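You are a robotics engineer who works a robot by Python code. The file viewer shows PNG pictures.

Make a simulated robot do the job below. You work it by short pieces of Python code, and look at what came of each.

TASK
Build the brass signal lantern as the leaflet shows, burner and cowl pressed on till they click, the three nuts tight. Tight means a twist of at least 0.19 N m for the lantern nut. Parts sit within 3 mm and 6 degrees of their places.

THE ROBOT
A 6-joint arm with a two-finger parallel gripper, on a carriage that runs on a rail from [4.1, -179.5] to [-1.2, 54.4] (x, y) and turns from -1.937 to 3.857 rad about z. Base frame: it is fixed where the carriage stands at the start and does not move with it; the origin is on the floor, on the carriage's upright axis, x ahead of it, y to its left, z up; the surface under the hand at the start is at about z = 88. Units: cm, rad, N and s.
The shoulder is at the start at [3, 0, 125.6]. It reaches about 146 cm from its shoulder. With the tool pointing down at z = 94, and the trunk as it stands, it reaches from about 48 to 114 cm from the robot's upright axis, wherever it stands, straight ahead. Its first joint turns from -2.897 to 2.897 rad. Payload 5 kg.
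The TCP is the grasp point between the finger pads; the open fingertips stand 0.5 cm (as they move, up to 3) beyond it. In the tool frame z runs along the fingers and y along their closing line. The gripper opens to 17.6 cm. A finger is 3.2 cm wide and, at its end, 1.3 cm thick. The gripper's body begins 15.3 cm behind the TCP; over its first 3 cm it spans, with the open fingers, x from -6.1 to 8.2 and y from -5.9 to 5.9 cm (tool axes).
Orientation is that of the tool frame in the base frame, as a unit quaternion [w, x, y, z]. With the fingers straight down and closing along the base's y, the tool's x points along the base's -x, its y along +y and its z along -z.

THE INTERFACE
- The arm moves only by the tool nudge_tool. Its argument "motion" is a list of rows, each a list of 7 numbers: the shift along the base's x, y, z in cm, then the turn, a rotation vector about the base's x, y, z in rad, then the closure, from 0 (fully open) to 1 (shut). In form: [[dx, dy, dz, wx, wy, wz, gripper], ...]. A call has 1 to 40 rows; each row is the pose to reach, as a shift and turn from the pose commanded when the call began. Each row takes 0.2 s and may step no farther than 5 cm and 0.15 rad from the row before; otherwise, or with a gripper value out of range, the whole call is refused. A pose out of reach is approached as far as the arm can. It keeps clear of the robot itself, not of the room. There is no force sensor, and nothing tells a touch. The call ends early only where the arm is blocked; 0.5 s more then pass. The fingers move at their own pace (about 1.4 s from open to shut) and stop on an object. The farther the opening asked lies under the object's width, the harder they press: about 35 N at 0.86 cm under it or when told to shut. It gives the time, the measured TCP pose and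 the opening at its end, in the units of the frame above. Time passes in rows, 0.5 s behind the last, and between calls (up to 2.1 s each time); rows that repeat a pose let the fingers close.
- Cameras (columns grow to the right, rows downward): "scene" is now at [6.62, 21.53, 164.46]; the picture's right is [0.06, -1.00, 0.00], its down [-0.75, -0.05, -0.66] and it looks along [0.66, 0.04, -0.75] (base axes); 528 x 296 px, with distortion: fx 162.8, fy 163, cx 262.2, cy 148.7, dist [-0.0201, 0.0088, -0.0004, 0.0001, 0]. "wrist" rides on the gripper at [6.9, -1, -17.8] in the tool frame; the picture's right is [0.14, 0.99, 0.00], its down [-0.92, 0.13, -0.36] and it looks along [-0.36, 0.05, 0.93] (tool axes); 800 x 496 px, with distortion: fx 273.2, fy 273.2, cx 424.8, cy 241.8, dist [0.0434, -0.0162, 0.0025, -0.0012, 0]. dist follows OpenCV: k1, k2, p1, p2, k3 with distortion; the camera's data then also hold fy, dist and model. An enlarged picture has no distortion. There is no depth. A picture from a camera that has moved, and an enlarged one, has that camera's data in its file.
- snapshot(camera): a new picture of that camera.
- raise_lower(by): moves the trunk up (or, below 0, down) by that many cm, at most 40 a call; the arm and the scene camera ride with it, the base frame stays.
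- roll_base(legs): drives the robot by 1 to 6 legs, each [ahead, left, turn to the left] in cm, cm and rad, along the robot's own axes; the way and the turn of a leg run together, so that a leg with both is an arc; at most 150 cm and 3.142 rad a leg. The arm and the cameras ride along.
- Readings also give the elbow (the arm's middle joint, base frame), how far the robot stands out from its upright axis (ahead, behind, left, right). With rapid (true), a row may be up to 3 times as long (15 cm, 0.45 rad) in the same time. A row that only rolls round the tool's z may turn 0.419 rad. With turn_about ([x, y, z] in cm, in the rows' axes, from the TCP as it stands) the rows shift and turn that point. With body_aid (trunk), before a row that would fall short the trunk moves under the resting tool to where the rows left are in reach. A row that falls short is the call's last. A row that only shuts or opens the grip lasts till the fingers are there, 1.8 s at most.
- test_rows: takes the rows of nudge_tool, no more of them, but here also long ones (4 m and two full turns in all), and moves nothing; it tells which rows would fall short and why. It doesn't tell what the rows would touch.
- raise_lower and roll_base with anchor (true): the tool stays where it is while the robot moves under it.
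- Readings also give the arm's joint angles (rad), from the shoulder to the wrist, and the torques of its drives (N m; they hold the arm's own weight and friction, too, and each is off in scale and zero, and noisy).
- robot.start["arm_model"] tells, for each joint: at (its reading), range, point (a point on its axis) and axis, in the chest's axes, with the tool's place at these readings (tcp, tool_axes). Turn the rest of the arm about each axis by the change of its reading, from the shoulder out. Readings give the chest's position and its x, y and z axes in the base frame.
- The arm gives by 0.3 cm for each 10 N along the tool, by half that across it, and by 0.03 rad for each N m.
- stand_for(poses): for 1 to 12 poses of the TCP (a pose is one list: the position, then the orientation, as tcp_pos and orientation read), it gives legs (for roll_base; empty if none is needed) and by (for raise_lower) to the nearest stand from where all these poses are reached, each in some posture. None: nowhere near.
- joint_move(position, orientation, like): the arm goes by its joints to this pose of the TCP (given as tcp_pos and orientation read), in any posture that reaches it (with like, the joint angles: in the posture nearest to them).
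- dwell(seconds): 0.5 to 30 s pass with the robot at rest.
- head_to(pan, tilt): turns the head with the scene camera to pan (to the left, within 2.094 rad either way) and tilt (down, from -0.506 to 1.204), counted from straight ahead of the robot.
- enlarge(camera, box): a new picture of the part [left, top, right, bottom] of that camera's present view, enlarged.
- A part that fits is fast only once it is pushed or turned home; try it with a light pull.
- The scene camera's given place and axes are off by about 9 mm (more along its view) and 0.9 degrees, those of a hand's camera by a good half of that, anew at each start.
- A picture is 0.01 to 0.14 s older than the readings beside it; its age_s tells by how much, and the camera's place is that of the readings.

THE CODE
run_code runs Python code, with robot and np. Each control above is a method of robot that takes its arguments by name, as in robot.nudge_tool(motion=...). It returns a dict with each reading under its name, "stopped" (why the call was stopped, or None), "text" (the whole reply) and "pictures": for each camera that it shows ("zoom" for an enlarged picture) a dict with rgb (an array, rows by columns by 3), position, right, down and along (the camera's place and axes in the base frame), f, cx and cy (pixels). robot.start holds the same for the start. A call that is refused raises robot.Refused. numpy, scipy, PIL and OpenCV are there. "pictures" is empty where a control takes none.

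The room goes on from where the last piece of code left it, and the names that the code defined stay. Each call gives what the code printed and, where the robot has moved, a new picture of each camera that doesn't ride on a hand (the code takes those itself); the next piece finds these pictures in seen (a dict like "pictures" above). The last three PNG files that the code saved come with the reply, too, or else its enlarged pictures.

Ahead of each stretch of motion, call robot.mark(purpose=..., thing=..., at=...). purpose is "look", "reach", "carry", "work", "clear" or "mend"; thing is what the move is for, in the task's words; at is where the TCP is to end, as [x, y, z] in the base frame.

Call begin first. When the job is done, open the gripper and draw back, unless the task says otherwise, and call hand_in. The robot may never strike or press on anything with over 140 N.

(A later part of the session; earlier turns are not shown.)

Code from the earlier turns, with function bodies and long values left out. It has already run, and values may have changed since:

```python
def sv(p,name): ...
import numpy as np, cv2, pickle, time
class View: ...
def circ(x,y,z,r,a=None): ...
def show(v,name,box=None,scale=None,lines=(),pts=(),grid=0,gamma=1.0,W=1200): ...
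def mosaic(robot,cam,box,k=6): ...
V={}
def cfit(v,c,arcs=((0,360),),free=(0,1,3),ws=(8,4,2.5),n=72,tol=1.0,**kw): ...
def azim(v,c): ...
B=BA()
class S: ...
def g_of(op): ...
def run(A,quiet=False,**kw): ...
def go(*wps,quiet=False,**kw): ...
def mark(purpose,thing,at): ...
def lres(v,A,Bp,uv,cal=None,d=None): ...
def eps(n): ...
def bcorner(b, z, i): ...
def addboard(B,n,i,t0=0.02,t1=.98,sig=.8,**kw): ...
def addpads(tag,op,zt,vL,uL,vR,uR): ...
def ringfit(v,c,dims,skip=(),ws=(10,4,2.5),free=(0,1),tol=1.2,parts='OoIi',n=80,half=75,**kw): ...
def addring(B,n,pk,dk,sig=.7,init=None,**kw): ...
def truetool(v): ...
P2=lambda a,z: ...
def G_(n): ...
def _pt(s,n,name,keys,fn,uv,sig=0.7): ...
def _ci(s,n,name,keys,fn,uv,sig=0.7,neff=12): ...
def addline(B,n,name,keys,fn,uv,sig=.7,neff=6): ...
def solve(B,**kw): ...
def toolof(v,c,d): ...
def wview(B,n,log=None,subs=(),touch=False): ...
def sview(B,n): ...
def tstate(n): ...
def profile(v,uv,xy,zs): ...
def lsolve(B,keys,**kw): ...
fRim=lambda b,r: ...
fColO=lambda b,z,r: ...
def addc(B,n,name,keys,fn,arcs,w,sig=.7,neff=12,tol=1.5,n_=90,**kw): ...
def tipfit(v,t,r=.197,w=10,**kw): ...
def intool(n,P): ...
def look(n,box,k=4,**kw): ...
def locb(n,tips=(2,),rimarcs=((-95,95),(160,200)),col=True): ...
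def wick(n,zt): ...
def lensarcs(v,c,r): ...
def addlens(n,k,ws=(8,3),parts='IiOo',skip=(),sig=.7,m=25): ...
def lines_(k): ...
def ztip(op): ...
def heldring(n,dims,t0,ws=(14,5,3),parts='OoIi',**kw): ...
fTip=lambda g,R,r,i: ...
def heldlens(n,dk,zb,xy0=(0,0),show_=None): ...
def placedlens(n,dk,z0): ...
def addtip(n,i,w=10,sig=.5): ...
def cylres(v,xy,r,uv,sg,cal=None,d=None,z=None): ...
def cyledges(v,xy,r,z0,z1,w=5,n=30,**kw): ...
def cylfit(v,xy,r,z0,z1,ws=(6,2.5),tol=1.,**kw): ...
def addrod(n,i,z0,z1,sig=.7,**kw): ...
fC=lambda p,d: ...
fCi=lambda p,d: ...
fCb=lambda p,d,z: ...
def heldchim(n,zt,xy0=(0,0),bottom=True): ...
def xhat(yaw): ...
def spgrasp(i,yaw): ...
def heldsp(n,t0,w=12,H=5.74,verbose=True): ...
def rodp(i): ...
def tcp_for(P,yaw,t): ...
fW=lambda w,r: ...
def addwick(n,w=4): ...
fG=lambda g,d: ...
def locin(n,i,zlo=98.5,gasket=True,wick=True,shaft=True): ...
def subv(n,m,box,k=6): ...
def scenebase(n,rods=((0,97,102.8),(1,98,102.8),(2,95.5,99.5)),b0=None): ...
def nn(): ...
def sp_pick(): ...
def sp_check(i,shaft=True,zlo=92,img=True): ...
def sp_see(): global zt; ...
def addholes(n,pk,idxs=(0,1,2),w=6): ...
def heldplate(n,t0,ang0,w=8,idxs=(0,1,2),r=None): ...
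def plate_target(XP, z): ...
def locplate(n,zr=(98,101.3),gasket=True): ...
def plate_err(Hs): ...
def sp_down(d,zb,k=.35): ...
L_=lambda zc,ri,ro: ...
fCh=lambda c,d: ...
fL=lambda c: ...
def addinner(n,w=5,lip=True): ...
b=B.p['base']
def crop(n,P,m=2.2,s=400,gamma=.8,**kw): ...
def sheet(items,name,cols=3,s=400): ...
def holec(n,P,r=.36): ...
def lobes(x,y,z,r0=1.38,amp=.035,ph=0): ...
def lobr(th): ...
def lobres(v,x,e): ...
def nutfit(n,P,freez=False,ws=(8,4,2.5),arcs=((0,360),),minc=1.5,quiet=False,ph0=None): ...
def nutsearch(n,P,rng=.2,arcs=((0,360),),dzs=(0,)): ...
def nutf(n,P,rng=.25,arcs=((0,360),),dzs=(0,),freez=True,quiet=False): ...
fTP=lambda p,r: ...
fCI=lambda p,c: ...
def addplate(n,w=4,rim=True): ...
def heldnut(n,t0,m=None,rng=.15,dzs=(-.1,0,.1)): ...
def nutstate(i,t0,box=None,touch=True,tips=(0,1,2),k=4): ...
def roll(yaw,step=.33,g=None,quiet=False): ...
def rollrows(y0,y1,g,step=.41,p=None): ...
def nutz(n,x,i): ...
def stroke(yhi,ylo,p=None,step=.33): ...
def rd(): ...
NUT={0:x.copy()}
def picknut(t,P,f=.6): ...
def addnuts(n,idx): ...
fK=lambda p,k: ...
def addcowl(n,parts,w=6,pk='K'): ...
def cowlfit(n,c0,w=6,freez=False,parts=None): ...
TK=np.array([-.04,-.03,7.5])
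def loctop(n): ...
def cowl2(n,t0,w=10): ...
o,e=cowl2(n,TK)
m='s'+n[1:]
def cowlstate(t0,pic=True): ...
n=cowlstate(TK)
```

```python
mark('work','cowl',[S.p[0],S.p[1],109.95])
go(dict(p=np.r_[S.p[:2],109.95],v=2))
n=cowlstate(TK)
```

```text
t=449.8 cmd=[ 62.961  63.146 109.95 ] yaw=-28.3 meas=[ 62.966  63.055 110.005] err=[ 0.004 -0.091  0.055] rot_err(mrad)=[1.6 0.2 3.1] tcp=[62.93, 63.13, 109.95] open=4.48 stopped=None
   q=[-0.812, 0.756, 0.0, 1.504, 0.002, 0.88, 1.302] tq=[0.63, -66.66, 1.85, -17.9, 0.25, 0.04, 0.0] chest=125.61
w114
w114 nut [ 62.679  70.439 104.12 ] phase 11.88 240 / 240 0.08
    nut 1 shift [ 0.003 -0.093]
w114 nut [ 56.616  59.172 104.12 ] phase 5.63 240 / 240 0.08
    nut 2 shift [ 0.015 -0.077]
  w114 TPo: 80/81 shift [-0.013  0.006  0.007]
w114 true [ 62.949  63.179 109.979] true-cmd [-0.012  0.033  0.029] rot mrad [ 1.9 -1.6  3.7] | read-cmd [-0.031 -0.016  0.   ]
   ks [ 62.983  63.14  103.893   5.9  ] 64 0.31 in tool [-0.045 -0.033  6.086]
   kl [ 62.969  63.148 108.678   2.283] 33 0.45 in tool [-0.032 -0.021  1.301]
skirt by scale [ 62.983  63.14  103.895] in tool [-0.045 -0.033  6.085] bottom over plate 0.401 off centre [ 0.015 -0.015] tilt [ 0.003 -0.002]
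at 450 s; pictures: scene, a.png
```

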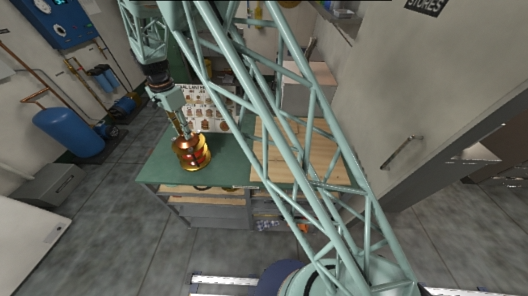

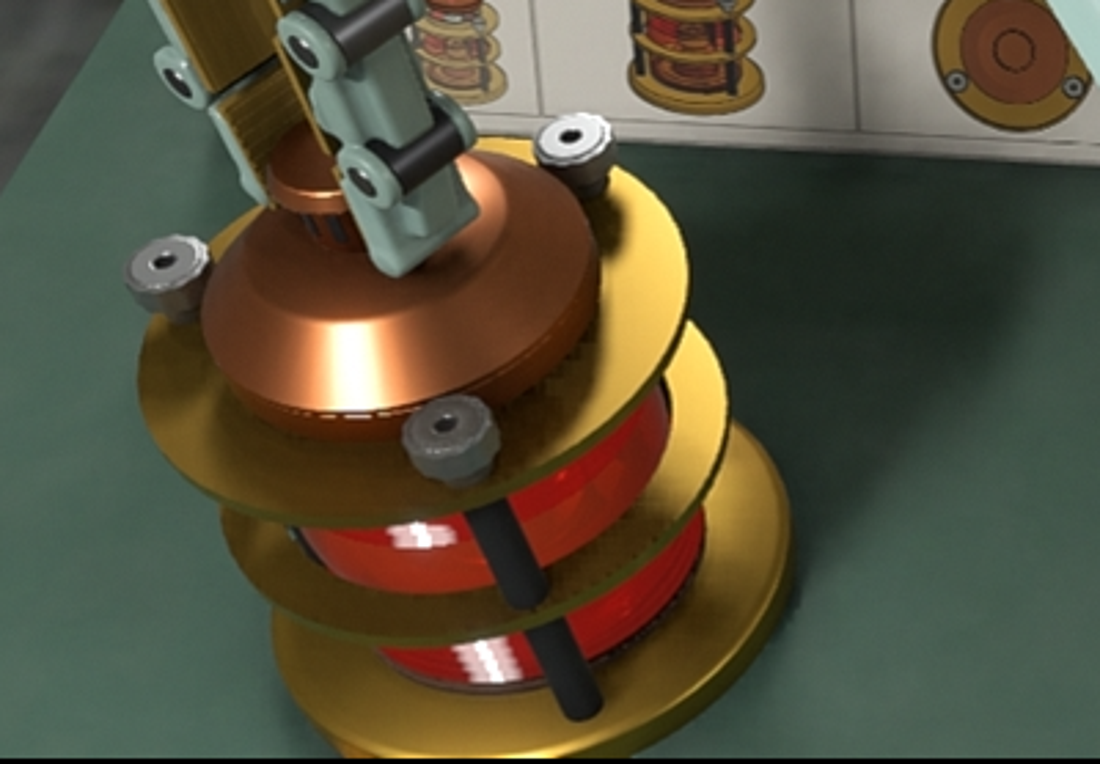

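```python
mark('work','cowl',[S.p[0],S.p[1],107.9])
xy=S.p[:2].copy()
go(dict(p=np.r_[xy,111.1],v=3,b=0),quiet=True)
go(dict(p=np.r_[xy,107.9],v=2))
n=cowlstate(TK)
```

```text
t=452.7 cmd=[ 62.961  63.146 107.9  ] yaw=-28.3 meas=[ 62.987  63.112 109.418] err=[ 0.026 -0.034  1.518] rot_err(mrad)=[ 6.6 -6.5  4.4] tcp=[62.94, 63.06, 109.35] open=4.48 stopped=None
   q=[-0.812, 0.763, 0.0, 1.51, 0.0, 0.864, 1.302] tq=[0.37, -39.06, 1.48, -8.8, 0.36, -1.04, -0.13] chest=125.58
w115
w115 nut [ 62.671  70.401 104.12 ] phase 11.67 240 / 240 0.2
    nut 1 shift [-0.006 -0.131]
w115 nut [ 56.611  59.177 104.12 ] phase 5.55 240 / 240 0.19
    nut 2 shift [ 0.01  -0.072]
  w115 TPo: 80/81 shift [-0.02   0.006  0.001]
w115 true [ 62.94   63.178 109.445] true-cmd [-0.021  0.032  1.545] rot mrad [ 6.7 -5.8  4.3] | read-cmd [-0.021 -0.086  1.45 ]
   ks [ 62.998  63.137 103.359   5.925] 67 0.38 in tool [-0.059 -0.061  6.086]
   kl [ 62.979  63.144 108.144   2.283] 38 0.5 in tool [-0.048 -0.023  1.301]
skirt by scale [ 62.97   63.15  103.462] in tool [-0.028 -0.062  5.983] bottom over plate -0.031 off centre [ 0.003 -0.006] tilt [ 0.004 -0.001]
at 453 s; pictures: scene, a.png
```

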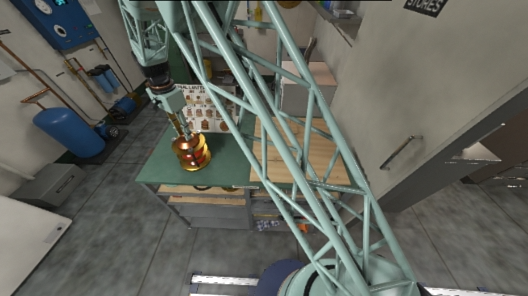

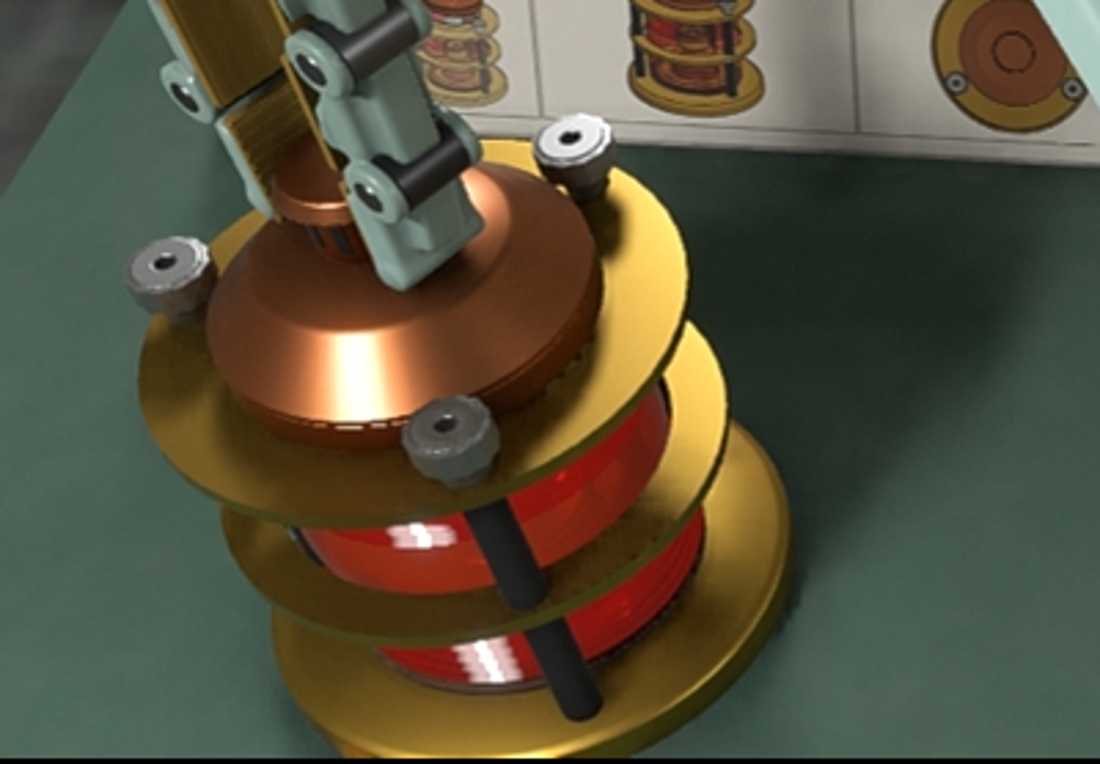

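```python
mark('work','cowl',[S.p[0],S.p[1],109.73])
go(dict(p=np.r_[xy,109.73],v=2))
TK2=TK-[0,0,.1]
n=cowlstate(TK2)
```

```text
t=453.9 cmd=[ 62.961  63.146 109.73 ] yaw=-28.3 meas=[ 62.983  63.114 109.421] err=[ 0.022 -0.032 -0.309] rot_err(mrad)=[ 5.6 -5.2  4.4] tcp=[62.94, 63.06, 109.35] open=4.48 stopped=None
   q=[-0.812, 0.759, 0.0, 1.513, 0.002, 0.864, 1.3] tq=[0.24, -71.05, 2.0, -20.0, 0.28, -0.03, -0.04] chest=125.43
w116
w116 nut [ 62.682  70.411 104.12 ] phase 11.69 240 / 240 0.16
    nut 1 shift [ 0.006 -0.121]
w116 nut [ 56.619  59.185 104.12 ] phase 5.52 240 / 240 0.19
    nut 2 shift [ 0.017 -0.064]
  w116 TPo: 81/82 shift [-0.017  0.007  0.002]
w116 true [ 62.936  63.174 109.443] true-cmd [-0.025  0.028 -0.287] rot mrad [ 6.  -4.9  4.3] | read-cmd [-0.021 -0.086 -0.38 ]
   ks [ 62.972  63.148 103.457   5.903] 68 0.39 in tool [-0.035 -0.052  5.986]
   kl [ 62.958  63.147 108.242   2.283] 34 0.46 in tool [-0.03  -0.023  1.201]
skirt by scale [ 62.969  63.149 103.47 ] in tool [-0.032 -0.052  5.973] bottom over plate -0.024 off centre [ 0.002 -0.007] tilt [0.003 0.   ]
at 454 s; pictures: scene, a.png
```

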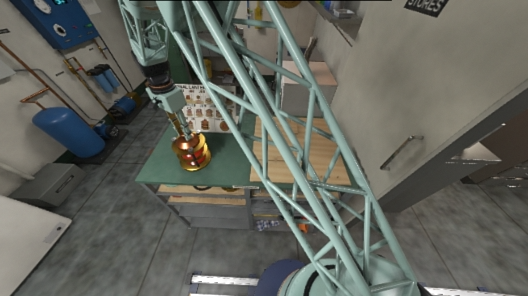

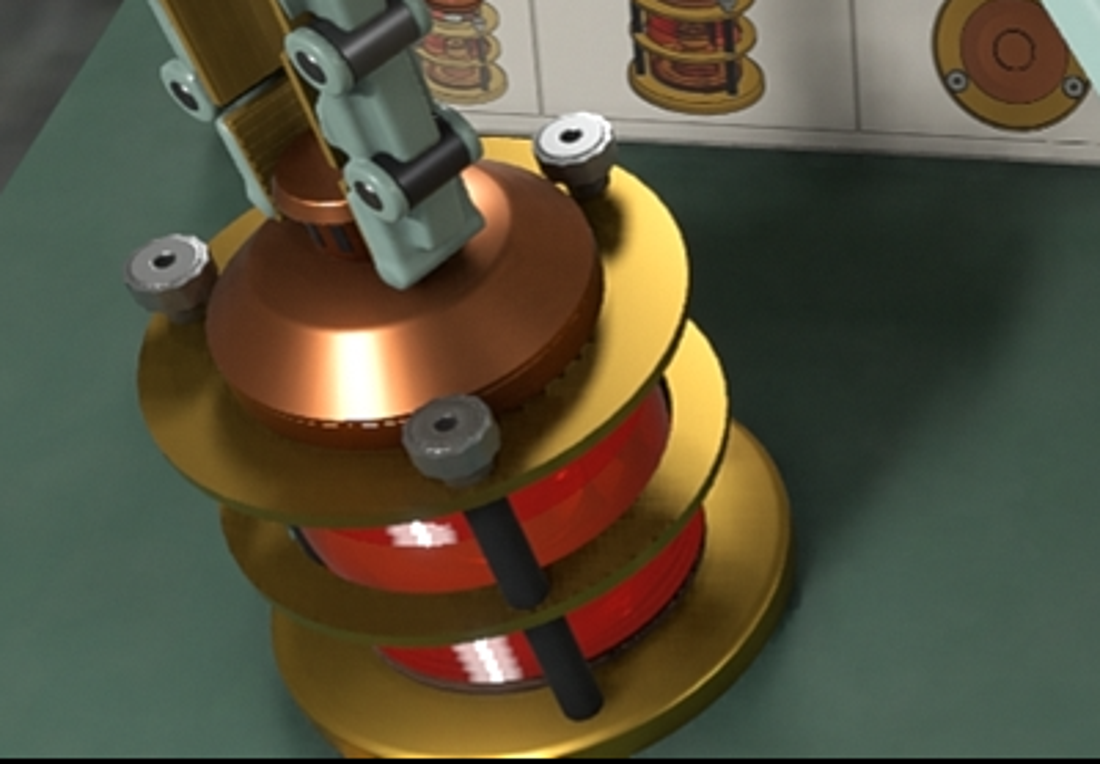

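```python
mark('work','cowl',[S.p[0],S.p[1],109.9])
go(dict(p=np.r_[xy,109.9],v=1.5))
n=cowlstate(TK2,pic=False)
```

```text
t=454.7 cmd=[ 62.961  63.146 109.9  ] yaw=-28.3 meas=[ 62.867  63.061 109.991] err=[-0.094 -0.085  0.091] rot_err(mrad)=[ 4.1 -1.6  3.3] tcp=[62.87, 63.13, 109.83] open=4.48 stopped=None
   q=[-0.812, 0.756, 0.0, 1.506, 0.0, 0.876, 1.304] tq=[0.01, -65.49, 2.03, -17.52, 0.31, -0.03, -0.05] chest=125.45
w117
w117 nut [ 62.65  70.42 104.12] phase 11.82 240 / 240 0.11
    nut 1 shift [-0.026 -0.112]
w117 nut [ 56.589  59.178 104.12 ] phase 5.58 240 / 240 0.15
    nut 2 shift [-0.012 -0.071]
  w117 TPo: 80/82 shift [-0.018  0.011  0.002]
w117 true [ 62.883  63.188 109.942] true-cmd [-0.078  0.041  0.042] rot mrad [ 3.9 -2.1  3.4] | read-cmd [-0.091 -0.016 -0.07 ]
   ks [ 62.901  63.148 103.956   5.9  ] 67 0.39 in tool [-0.035 -0.053  5.986]
   kl [ 62.904  63.159 108.741   2.283] 33 0.45 in tool [-0.033 -0.021  1.201]
skirt by scale [ 62.901  63.148 103.958] in tool [-0.034 -0.053  5.984] bottom over plate 0.465 off centre [-0.066 -0.008] tilt [-0.001 -0.002]
at 455 s; pictures: scene, 1141_zoom.png, 1142_zoom.png, 1143_zoom.png
```

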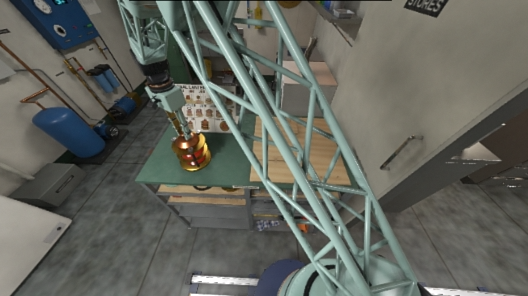

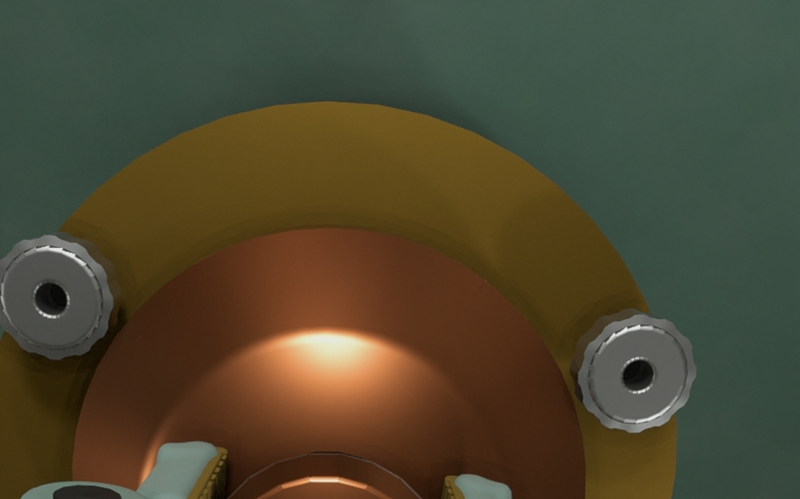

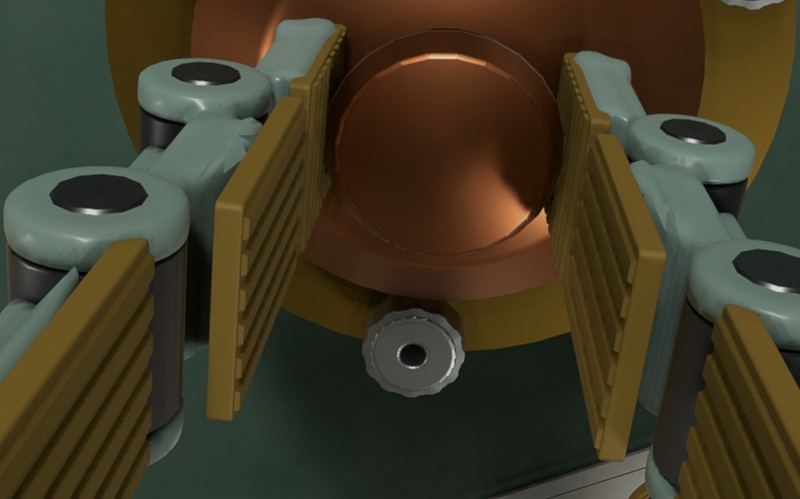

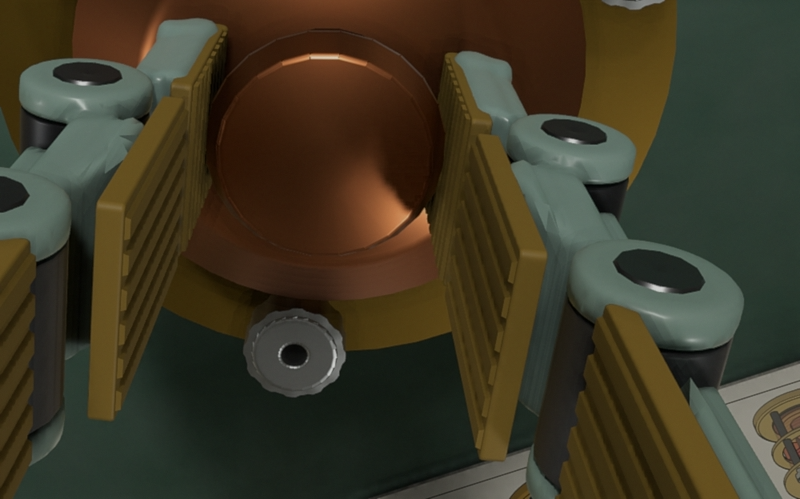

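```python
mark('work','cowl',[S.p[0],S.p[1],108.0])
go(dict(p=np.r_[xy,111.0],v=3,b=0),quiet=True)
go(dict(p=np.r_[xy,108.0],v=2))
n=cowlstate(TK2)
```

```text
t=457.5 cmd=[ 62.961  63.146 108.   ] yaw=-28.3 meas=[ 62.998  63.181 109.291] err=[0.037 0.035 1.291] rot_err(mrad)=[ 7.3 -2.7  3.8] tcp=[62.95, 63.25, 109.4] open=4.48 stopped=None
   q=[-0.812, 0.763, 0.0, 1.506, 0.0, 0.866, 1.302] tq=[0.0, -39.99, 2.66, -8.26, 0.29, -1.14, -0.09] chest=125.53
w118
w118 nut [ 62.704  70.543 104.12 ] phase 11.7 240 / 240 0.16
    nut 1 shift [0.028 0.011]
w118 nut [ 56.651  59.32  104.12 ] phase 5.58 240 / 240 0.26
    nut 2 shift [0.049 0.071]
  w118 TPo: 80/80 shift [-0.016  0.011  0.002]
w118 true [ 62.936  63.176 109.437] true-cmd [-0.025  0.03   1.437] rot mrad [ 4.8 -4.1  3.6] | read-cmd [-0.011  0.104  1.4  ]
   ks [ 62.973  63.147 103.451   5.904] 66 0.39 in tool [-0.038 -0.045  5.986]
   kl [ 62.959  63.147 108.236   2.283] 33 0.43 in tool [-0.032 -0.022  1.201]
skirt by scale [ 62.969  63.149 103.466] in tool [-0.034 -0.045  5.971] bottom over plate -0.028 off centre [ 0.002 -0.007] tilt [ 0.003 -0.   ]
at 458 s; pictures: scene, a.png
```

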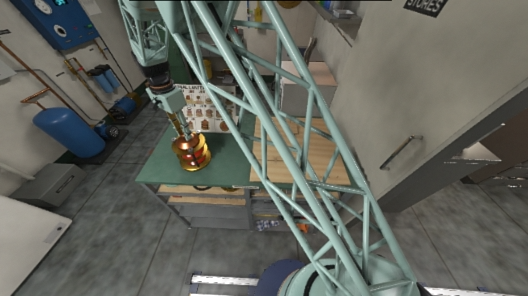

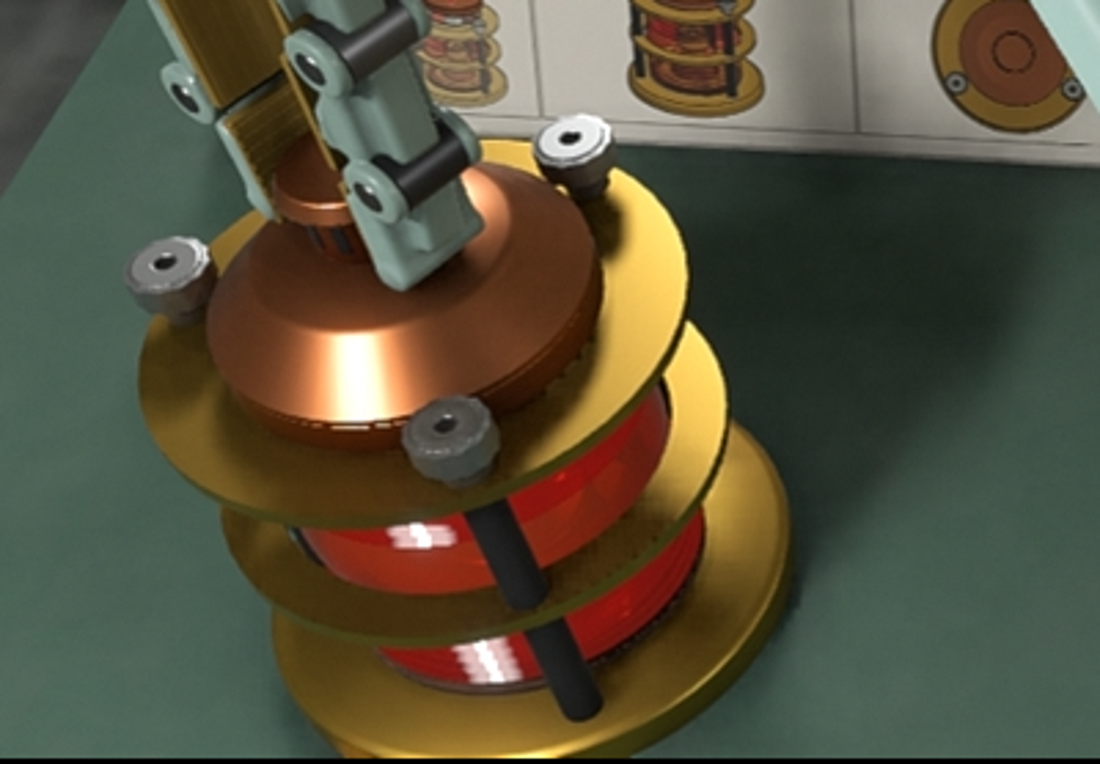

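```python
mark('work','cowl',[S.p[0],S.p[1],109.63])
go(dict(p=np.r_[xy,109.63],v=1.5))
n=cowlstate(TK2)
```

```text
t=458.9 cmd=[ 62.961  63.146 109.63 ] yaw=-28.3 meas=[ 62.995  63.178 109.274] err=[ 0.034  0.032 -0.356] rot_err(mrad)=[ 8.7 -3.6  4.2] tcp=[62.95, 63.25, 109.39] open=4.48 stopped=None
   q=[-0.812, 0.759, 0.0, 1.513, 0.002, 0.862, 1.302] tq=[0.39, -69.61, 2.11, -19.08, 0.14, 0.09, -0.02] chest=125.49
w119
w119 nut [ 62.699  70.532 104.12 ] phase 11.82 240 / 240 0.16
    nut 1 shift [0.023 0.   ]
w119 nut [ 56.64   59.302 104.12 ] phase 5.55 240 / 240 0.18
    nut 2 shift [0.038 0.054]
  w119 TPo: 80/81 shift [-0.019  0.007  0.002]
w119 true [ 62.942  63.182 109.411] true-cmd [-0.019  0.036 -0.219] rot mrad [ 5.8 -4.8  4. ] | read-cmd [-0.011  0.104 -0.24 ]
   ks [ 62.981  63.146 103.425   5.91 ] 67 0.38 in tool [-0.043 -0.058  5.986]
   kl [ 62.97   63.153 108.21    2.283] 33 0.44 in tool [-0.037 -0.022  1.201]
skirt by scale [ 62.97   63.151 103.467] in tool [-0.03  -0.058  5.944] bottom over plate -0.026 off centre [ 0.003 -0.005] tilt [ 0.002 -0.001]
at 459 s; pictures: scene, a.png
```

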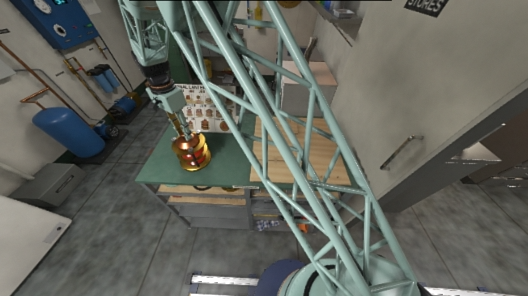

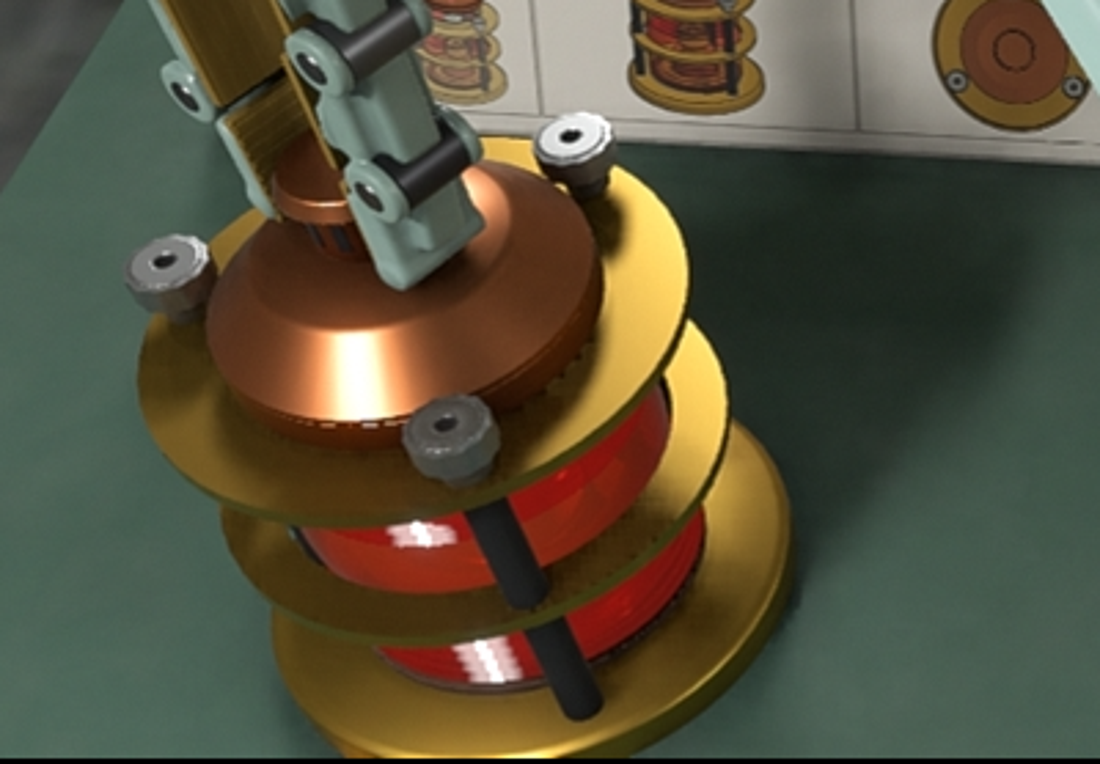

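```python
end=np.array([60.,52.,124.])
mark('clear','cowl',end)
run(np.array([np.r_[xy,109.4,S.yaw,S.g],np.r_[xy,109.4,S.yaw,g_of(7.5)]]),quiet=True); print(S.op)
assert S.op>6.8
go(dict(p=np.r_[xy,117.5],v=14,b=3),dict(p=end,g=0.))
sv(S.w,'w.png')
m='sEnd'; V[m]=mosaic(robot,'scene',[150,120,238,180],k=6); sview(B,m); show(V[m],'a.png',W=1100)
n=nn(); v0=View('wrist',S.w); u=v0.proj(np.vstack([circ(*B.p['TP'],9.5),circ(b[0],b[1],88,9.5)])); look(n,[u[:,0].min()-15,u[:,1].min()-15,u[:,0].max()+15,u[:,1].max()+15],k=5); show(V[n],'b.png',gamma=.8)
```

```text
7.44
t=462.0 cmd=[ 60.  52. 124.] yaw=-28.3 meas=[ 59.841  51.964 123.827] err=[-0.159 -0.036 -0.173] rot_err(mrad)=[ 2.7 -0.6  0. ] tcp=[59.78, 52.07, 123.78] open=17.54 stopped=None
   q=[-0.74, 0.511, 0.0, 1.662, 0.002, 0.967, 1.234] tq=[-0.13, -52.99, 2.24, -18.56, 0.25, -0.08, 0.07] chest=125.5
at 462 s; pictures: scene, w.png, a.png, b.png
```

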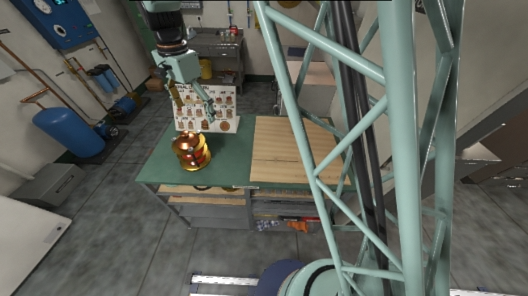

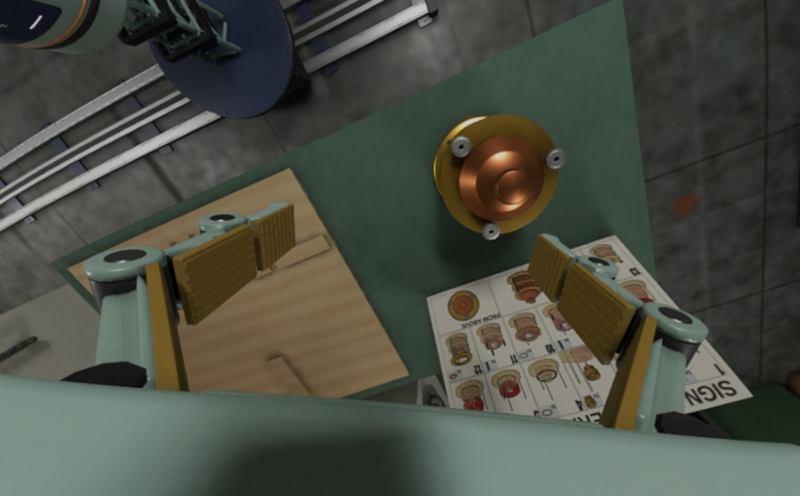

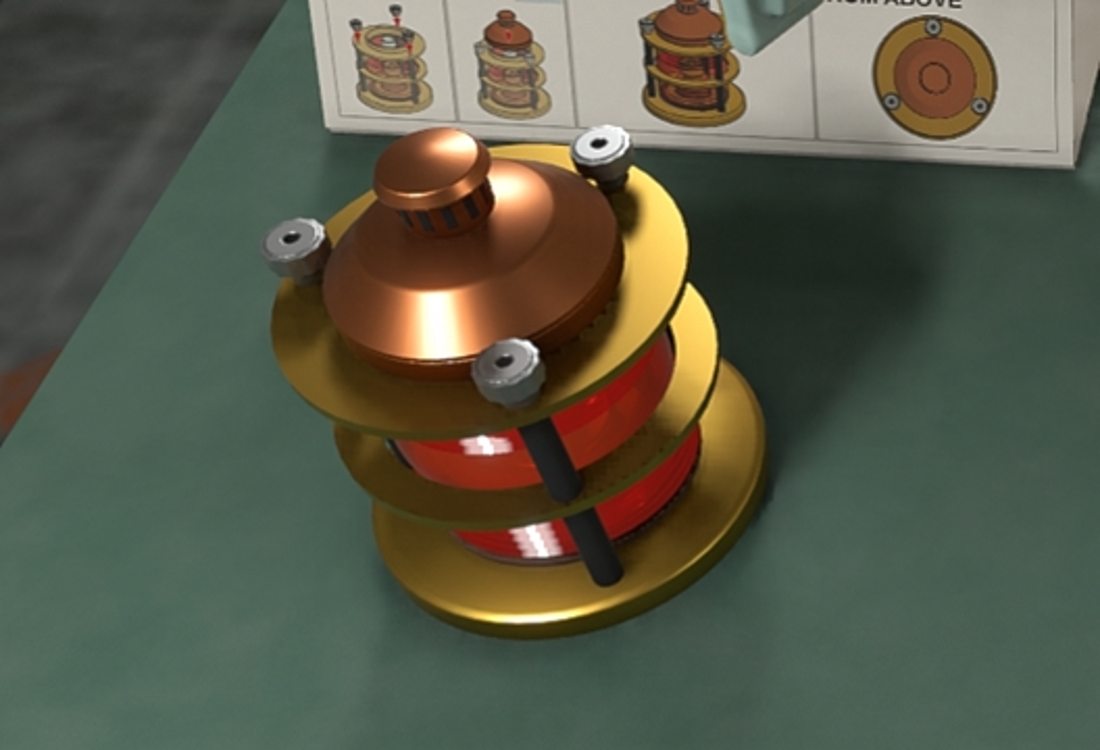

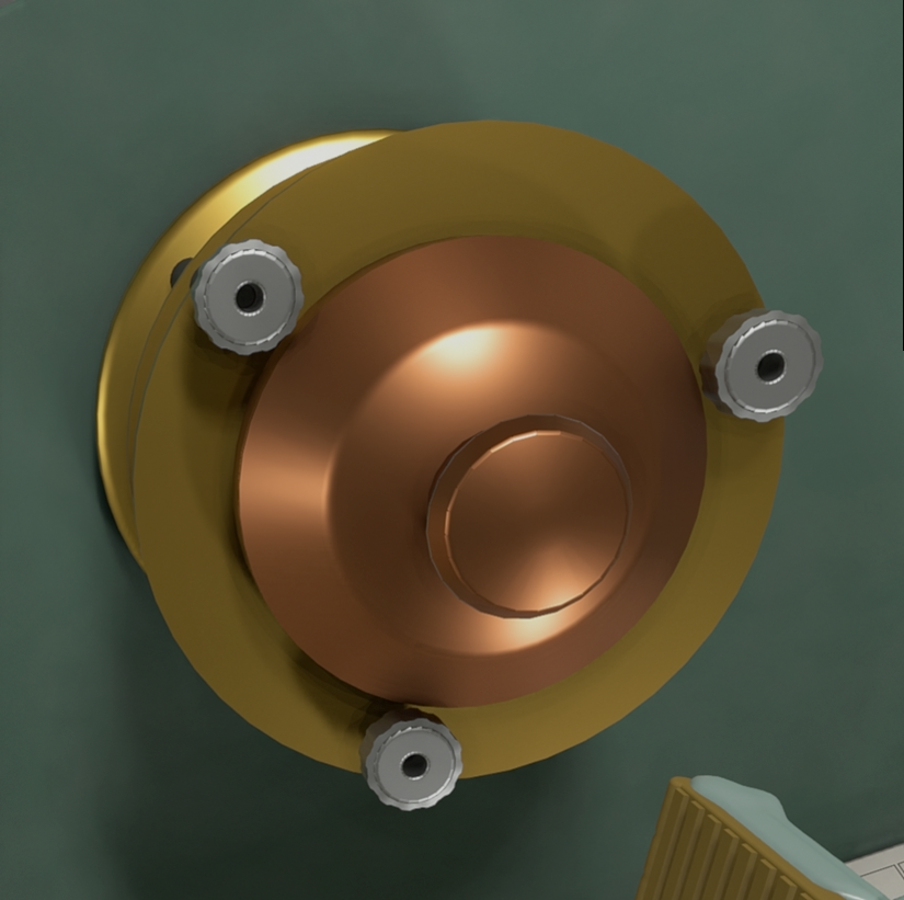

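```python
addnuts(n,(0,1,2)); lsolve(B,['d:'+n]); v=V[n]; a=azim(v,B.p['TP'])
addc(B,n,'TPo',['TP','rTP'],fTP,[(a+70,a+290)],4,sig=.7,neff=14,tol=1.3,n_=200,minc=2); lsolve(B,['d:'+n])
for i in range(3):
    x,e=nutf(n,np.r_[rodp(i)[:2],104.12],rng=.1,quiet=True); print('nut',i,np.round(x[:3]-np.r_[rodp(i)[:2],104.12],3),'phase',round(np.degrees(x[3]),2),'when tightened',round(np.degrees(NUT[i][3]),2))
c,e,rms=cfit(v,[*B.p['TP'][:2],103.467,5.9],[(a+75,a+285)],ws=(5,3,2),n=160,minc=1.5); print('skirt',c,c[:2]-B.p['TP'][:2],len(e),rms)
c,e,rms=cfit(v,[*B.p['TP'][:2],108.25,2.283],[(a-80,a+80)],free=(0,1),ws=(5,3,2),n=120,minc=1.5); print('cap',c,c[:2]-B.p['TP'][:2],len(e),rms)
scenebase('sEnd',rods=((0,97,97.1),))
sv(robot.snapshot(camera='scene')['pictures']['scene'],'s.png')
V['sAll']=mosaic(robot,'scene',[130,75,365,200],k=3); show(V['sAll'],'a.png')
```

```text
w120 nut [ 69.258  59.596 104.12 ] phase 4.09 240 / 240 0.17
    nut 0 shift [-0.152 -0.034]
w120 nut [ 62.532  70.476 104.12 ] phase 11.89 240 / 240 0.08
    nut 1 shift [-0.144 -0.056]
w120 nut [ 56.473  59.213 104.12 ] phase 5.61 240 / 240 0.17
    nut 2 shift [-0.129 -0.036]
  w120 TPo: 105/111 shift [-0.004  0.009  0.006]
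nut 0 [-0.068 -0.02   0.15 ] phase 4.08 when tightened 3.95
nut 1 [-0.016 -0.04   0.064] phase 11.89 when tightened 11.72
nut 2 [-0.005 -0.013  0.107] phase 5.59 when tightened 5.83
skirt [ 62.967  63.167 103.467   5.896] [-0.     0.011] 91 0.1457113992900195
cap [ 62.974  63.155 108.25    2.283] [ 0.007 -0.001] 41 0.3712102017723678
sEnd scene base [62.911 63.15  -0.476] inl 68 / 78 [20] 45 13
at 462 s; pictures: s.png, a.png
```

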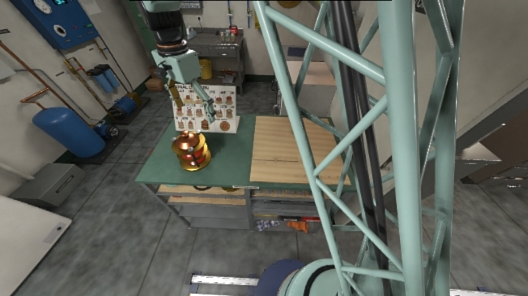

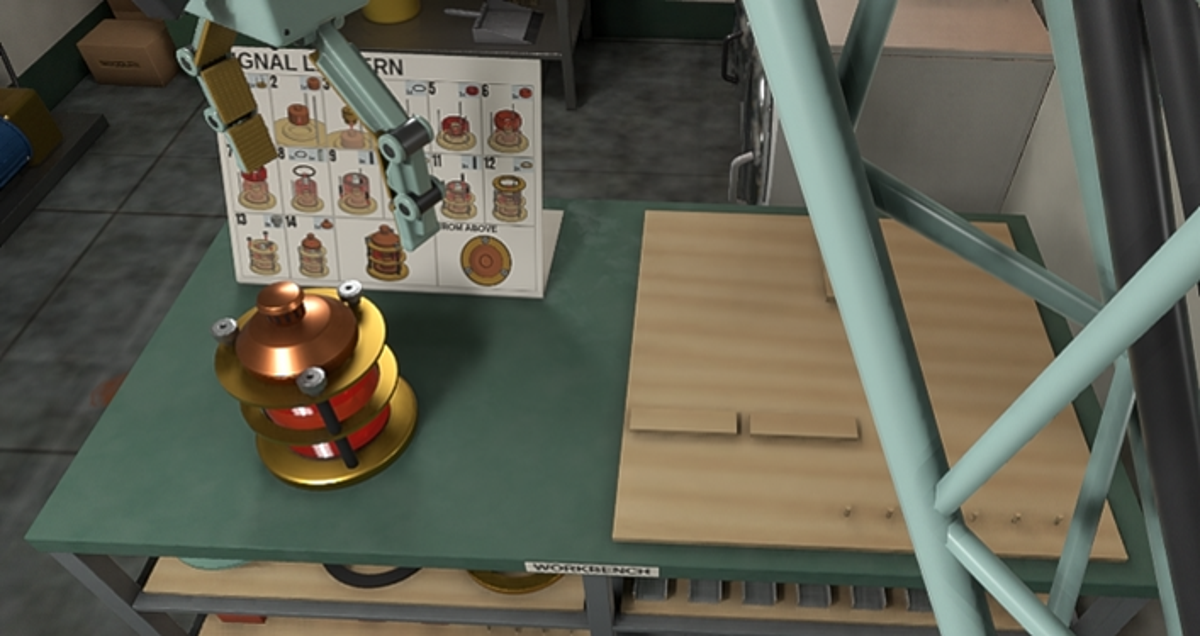

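Request:
hand_in()

```text
Handed in.
```

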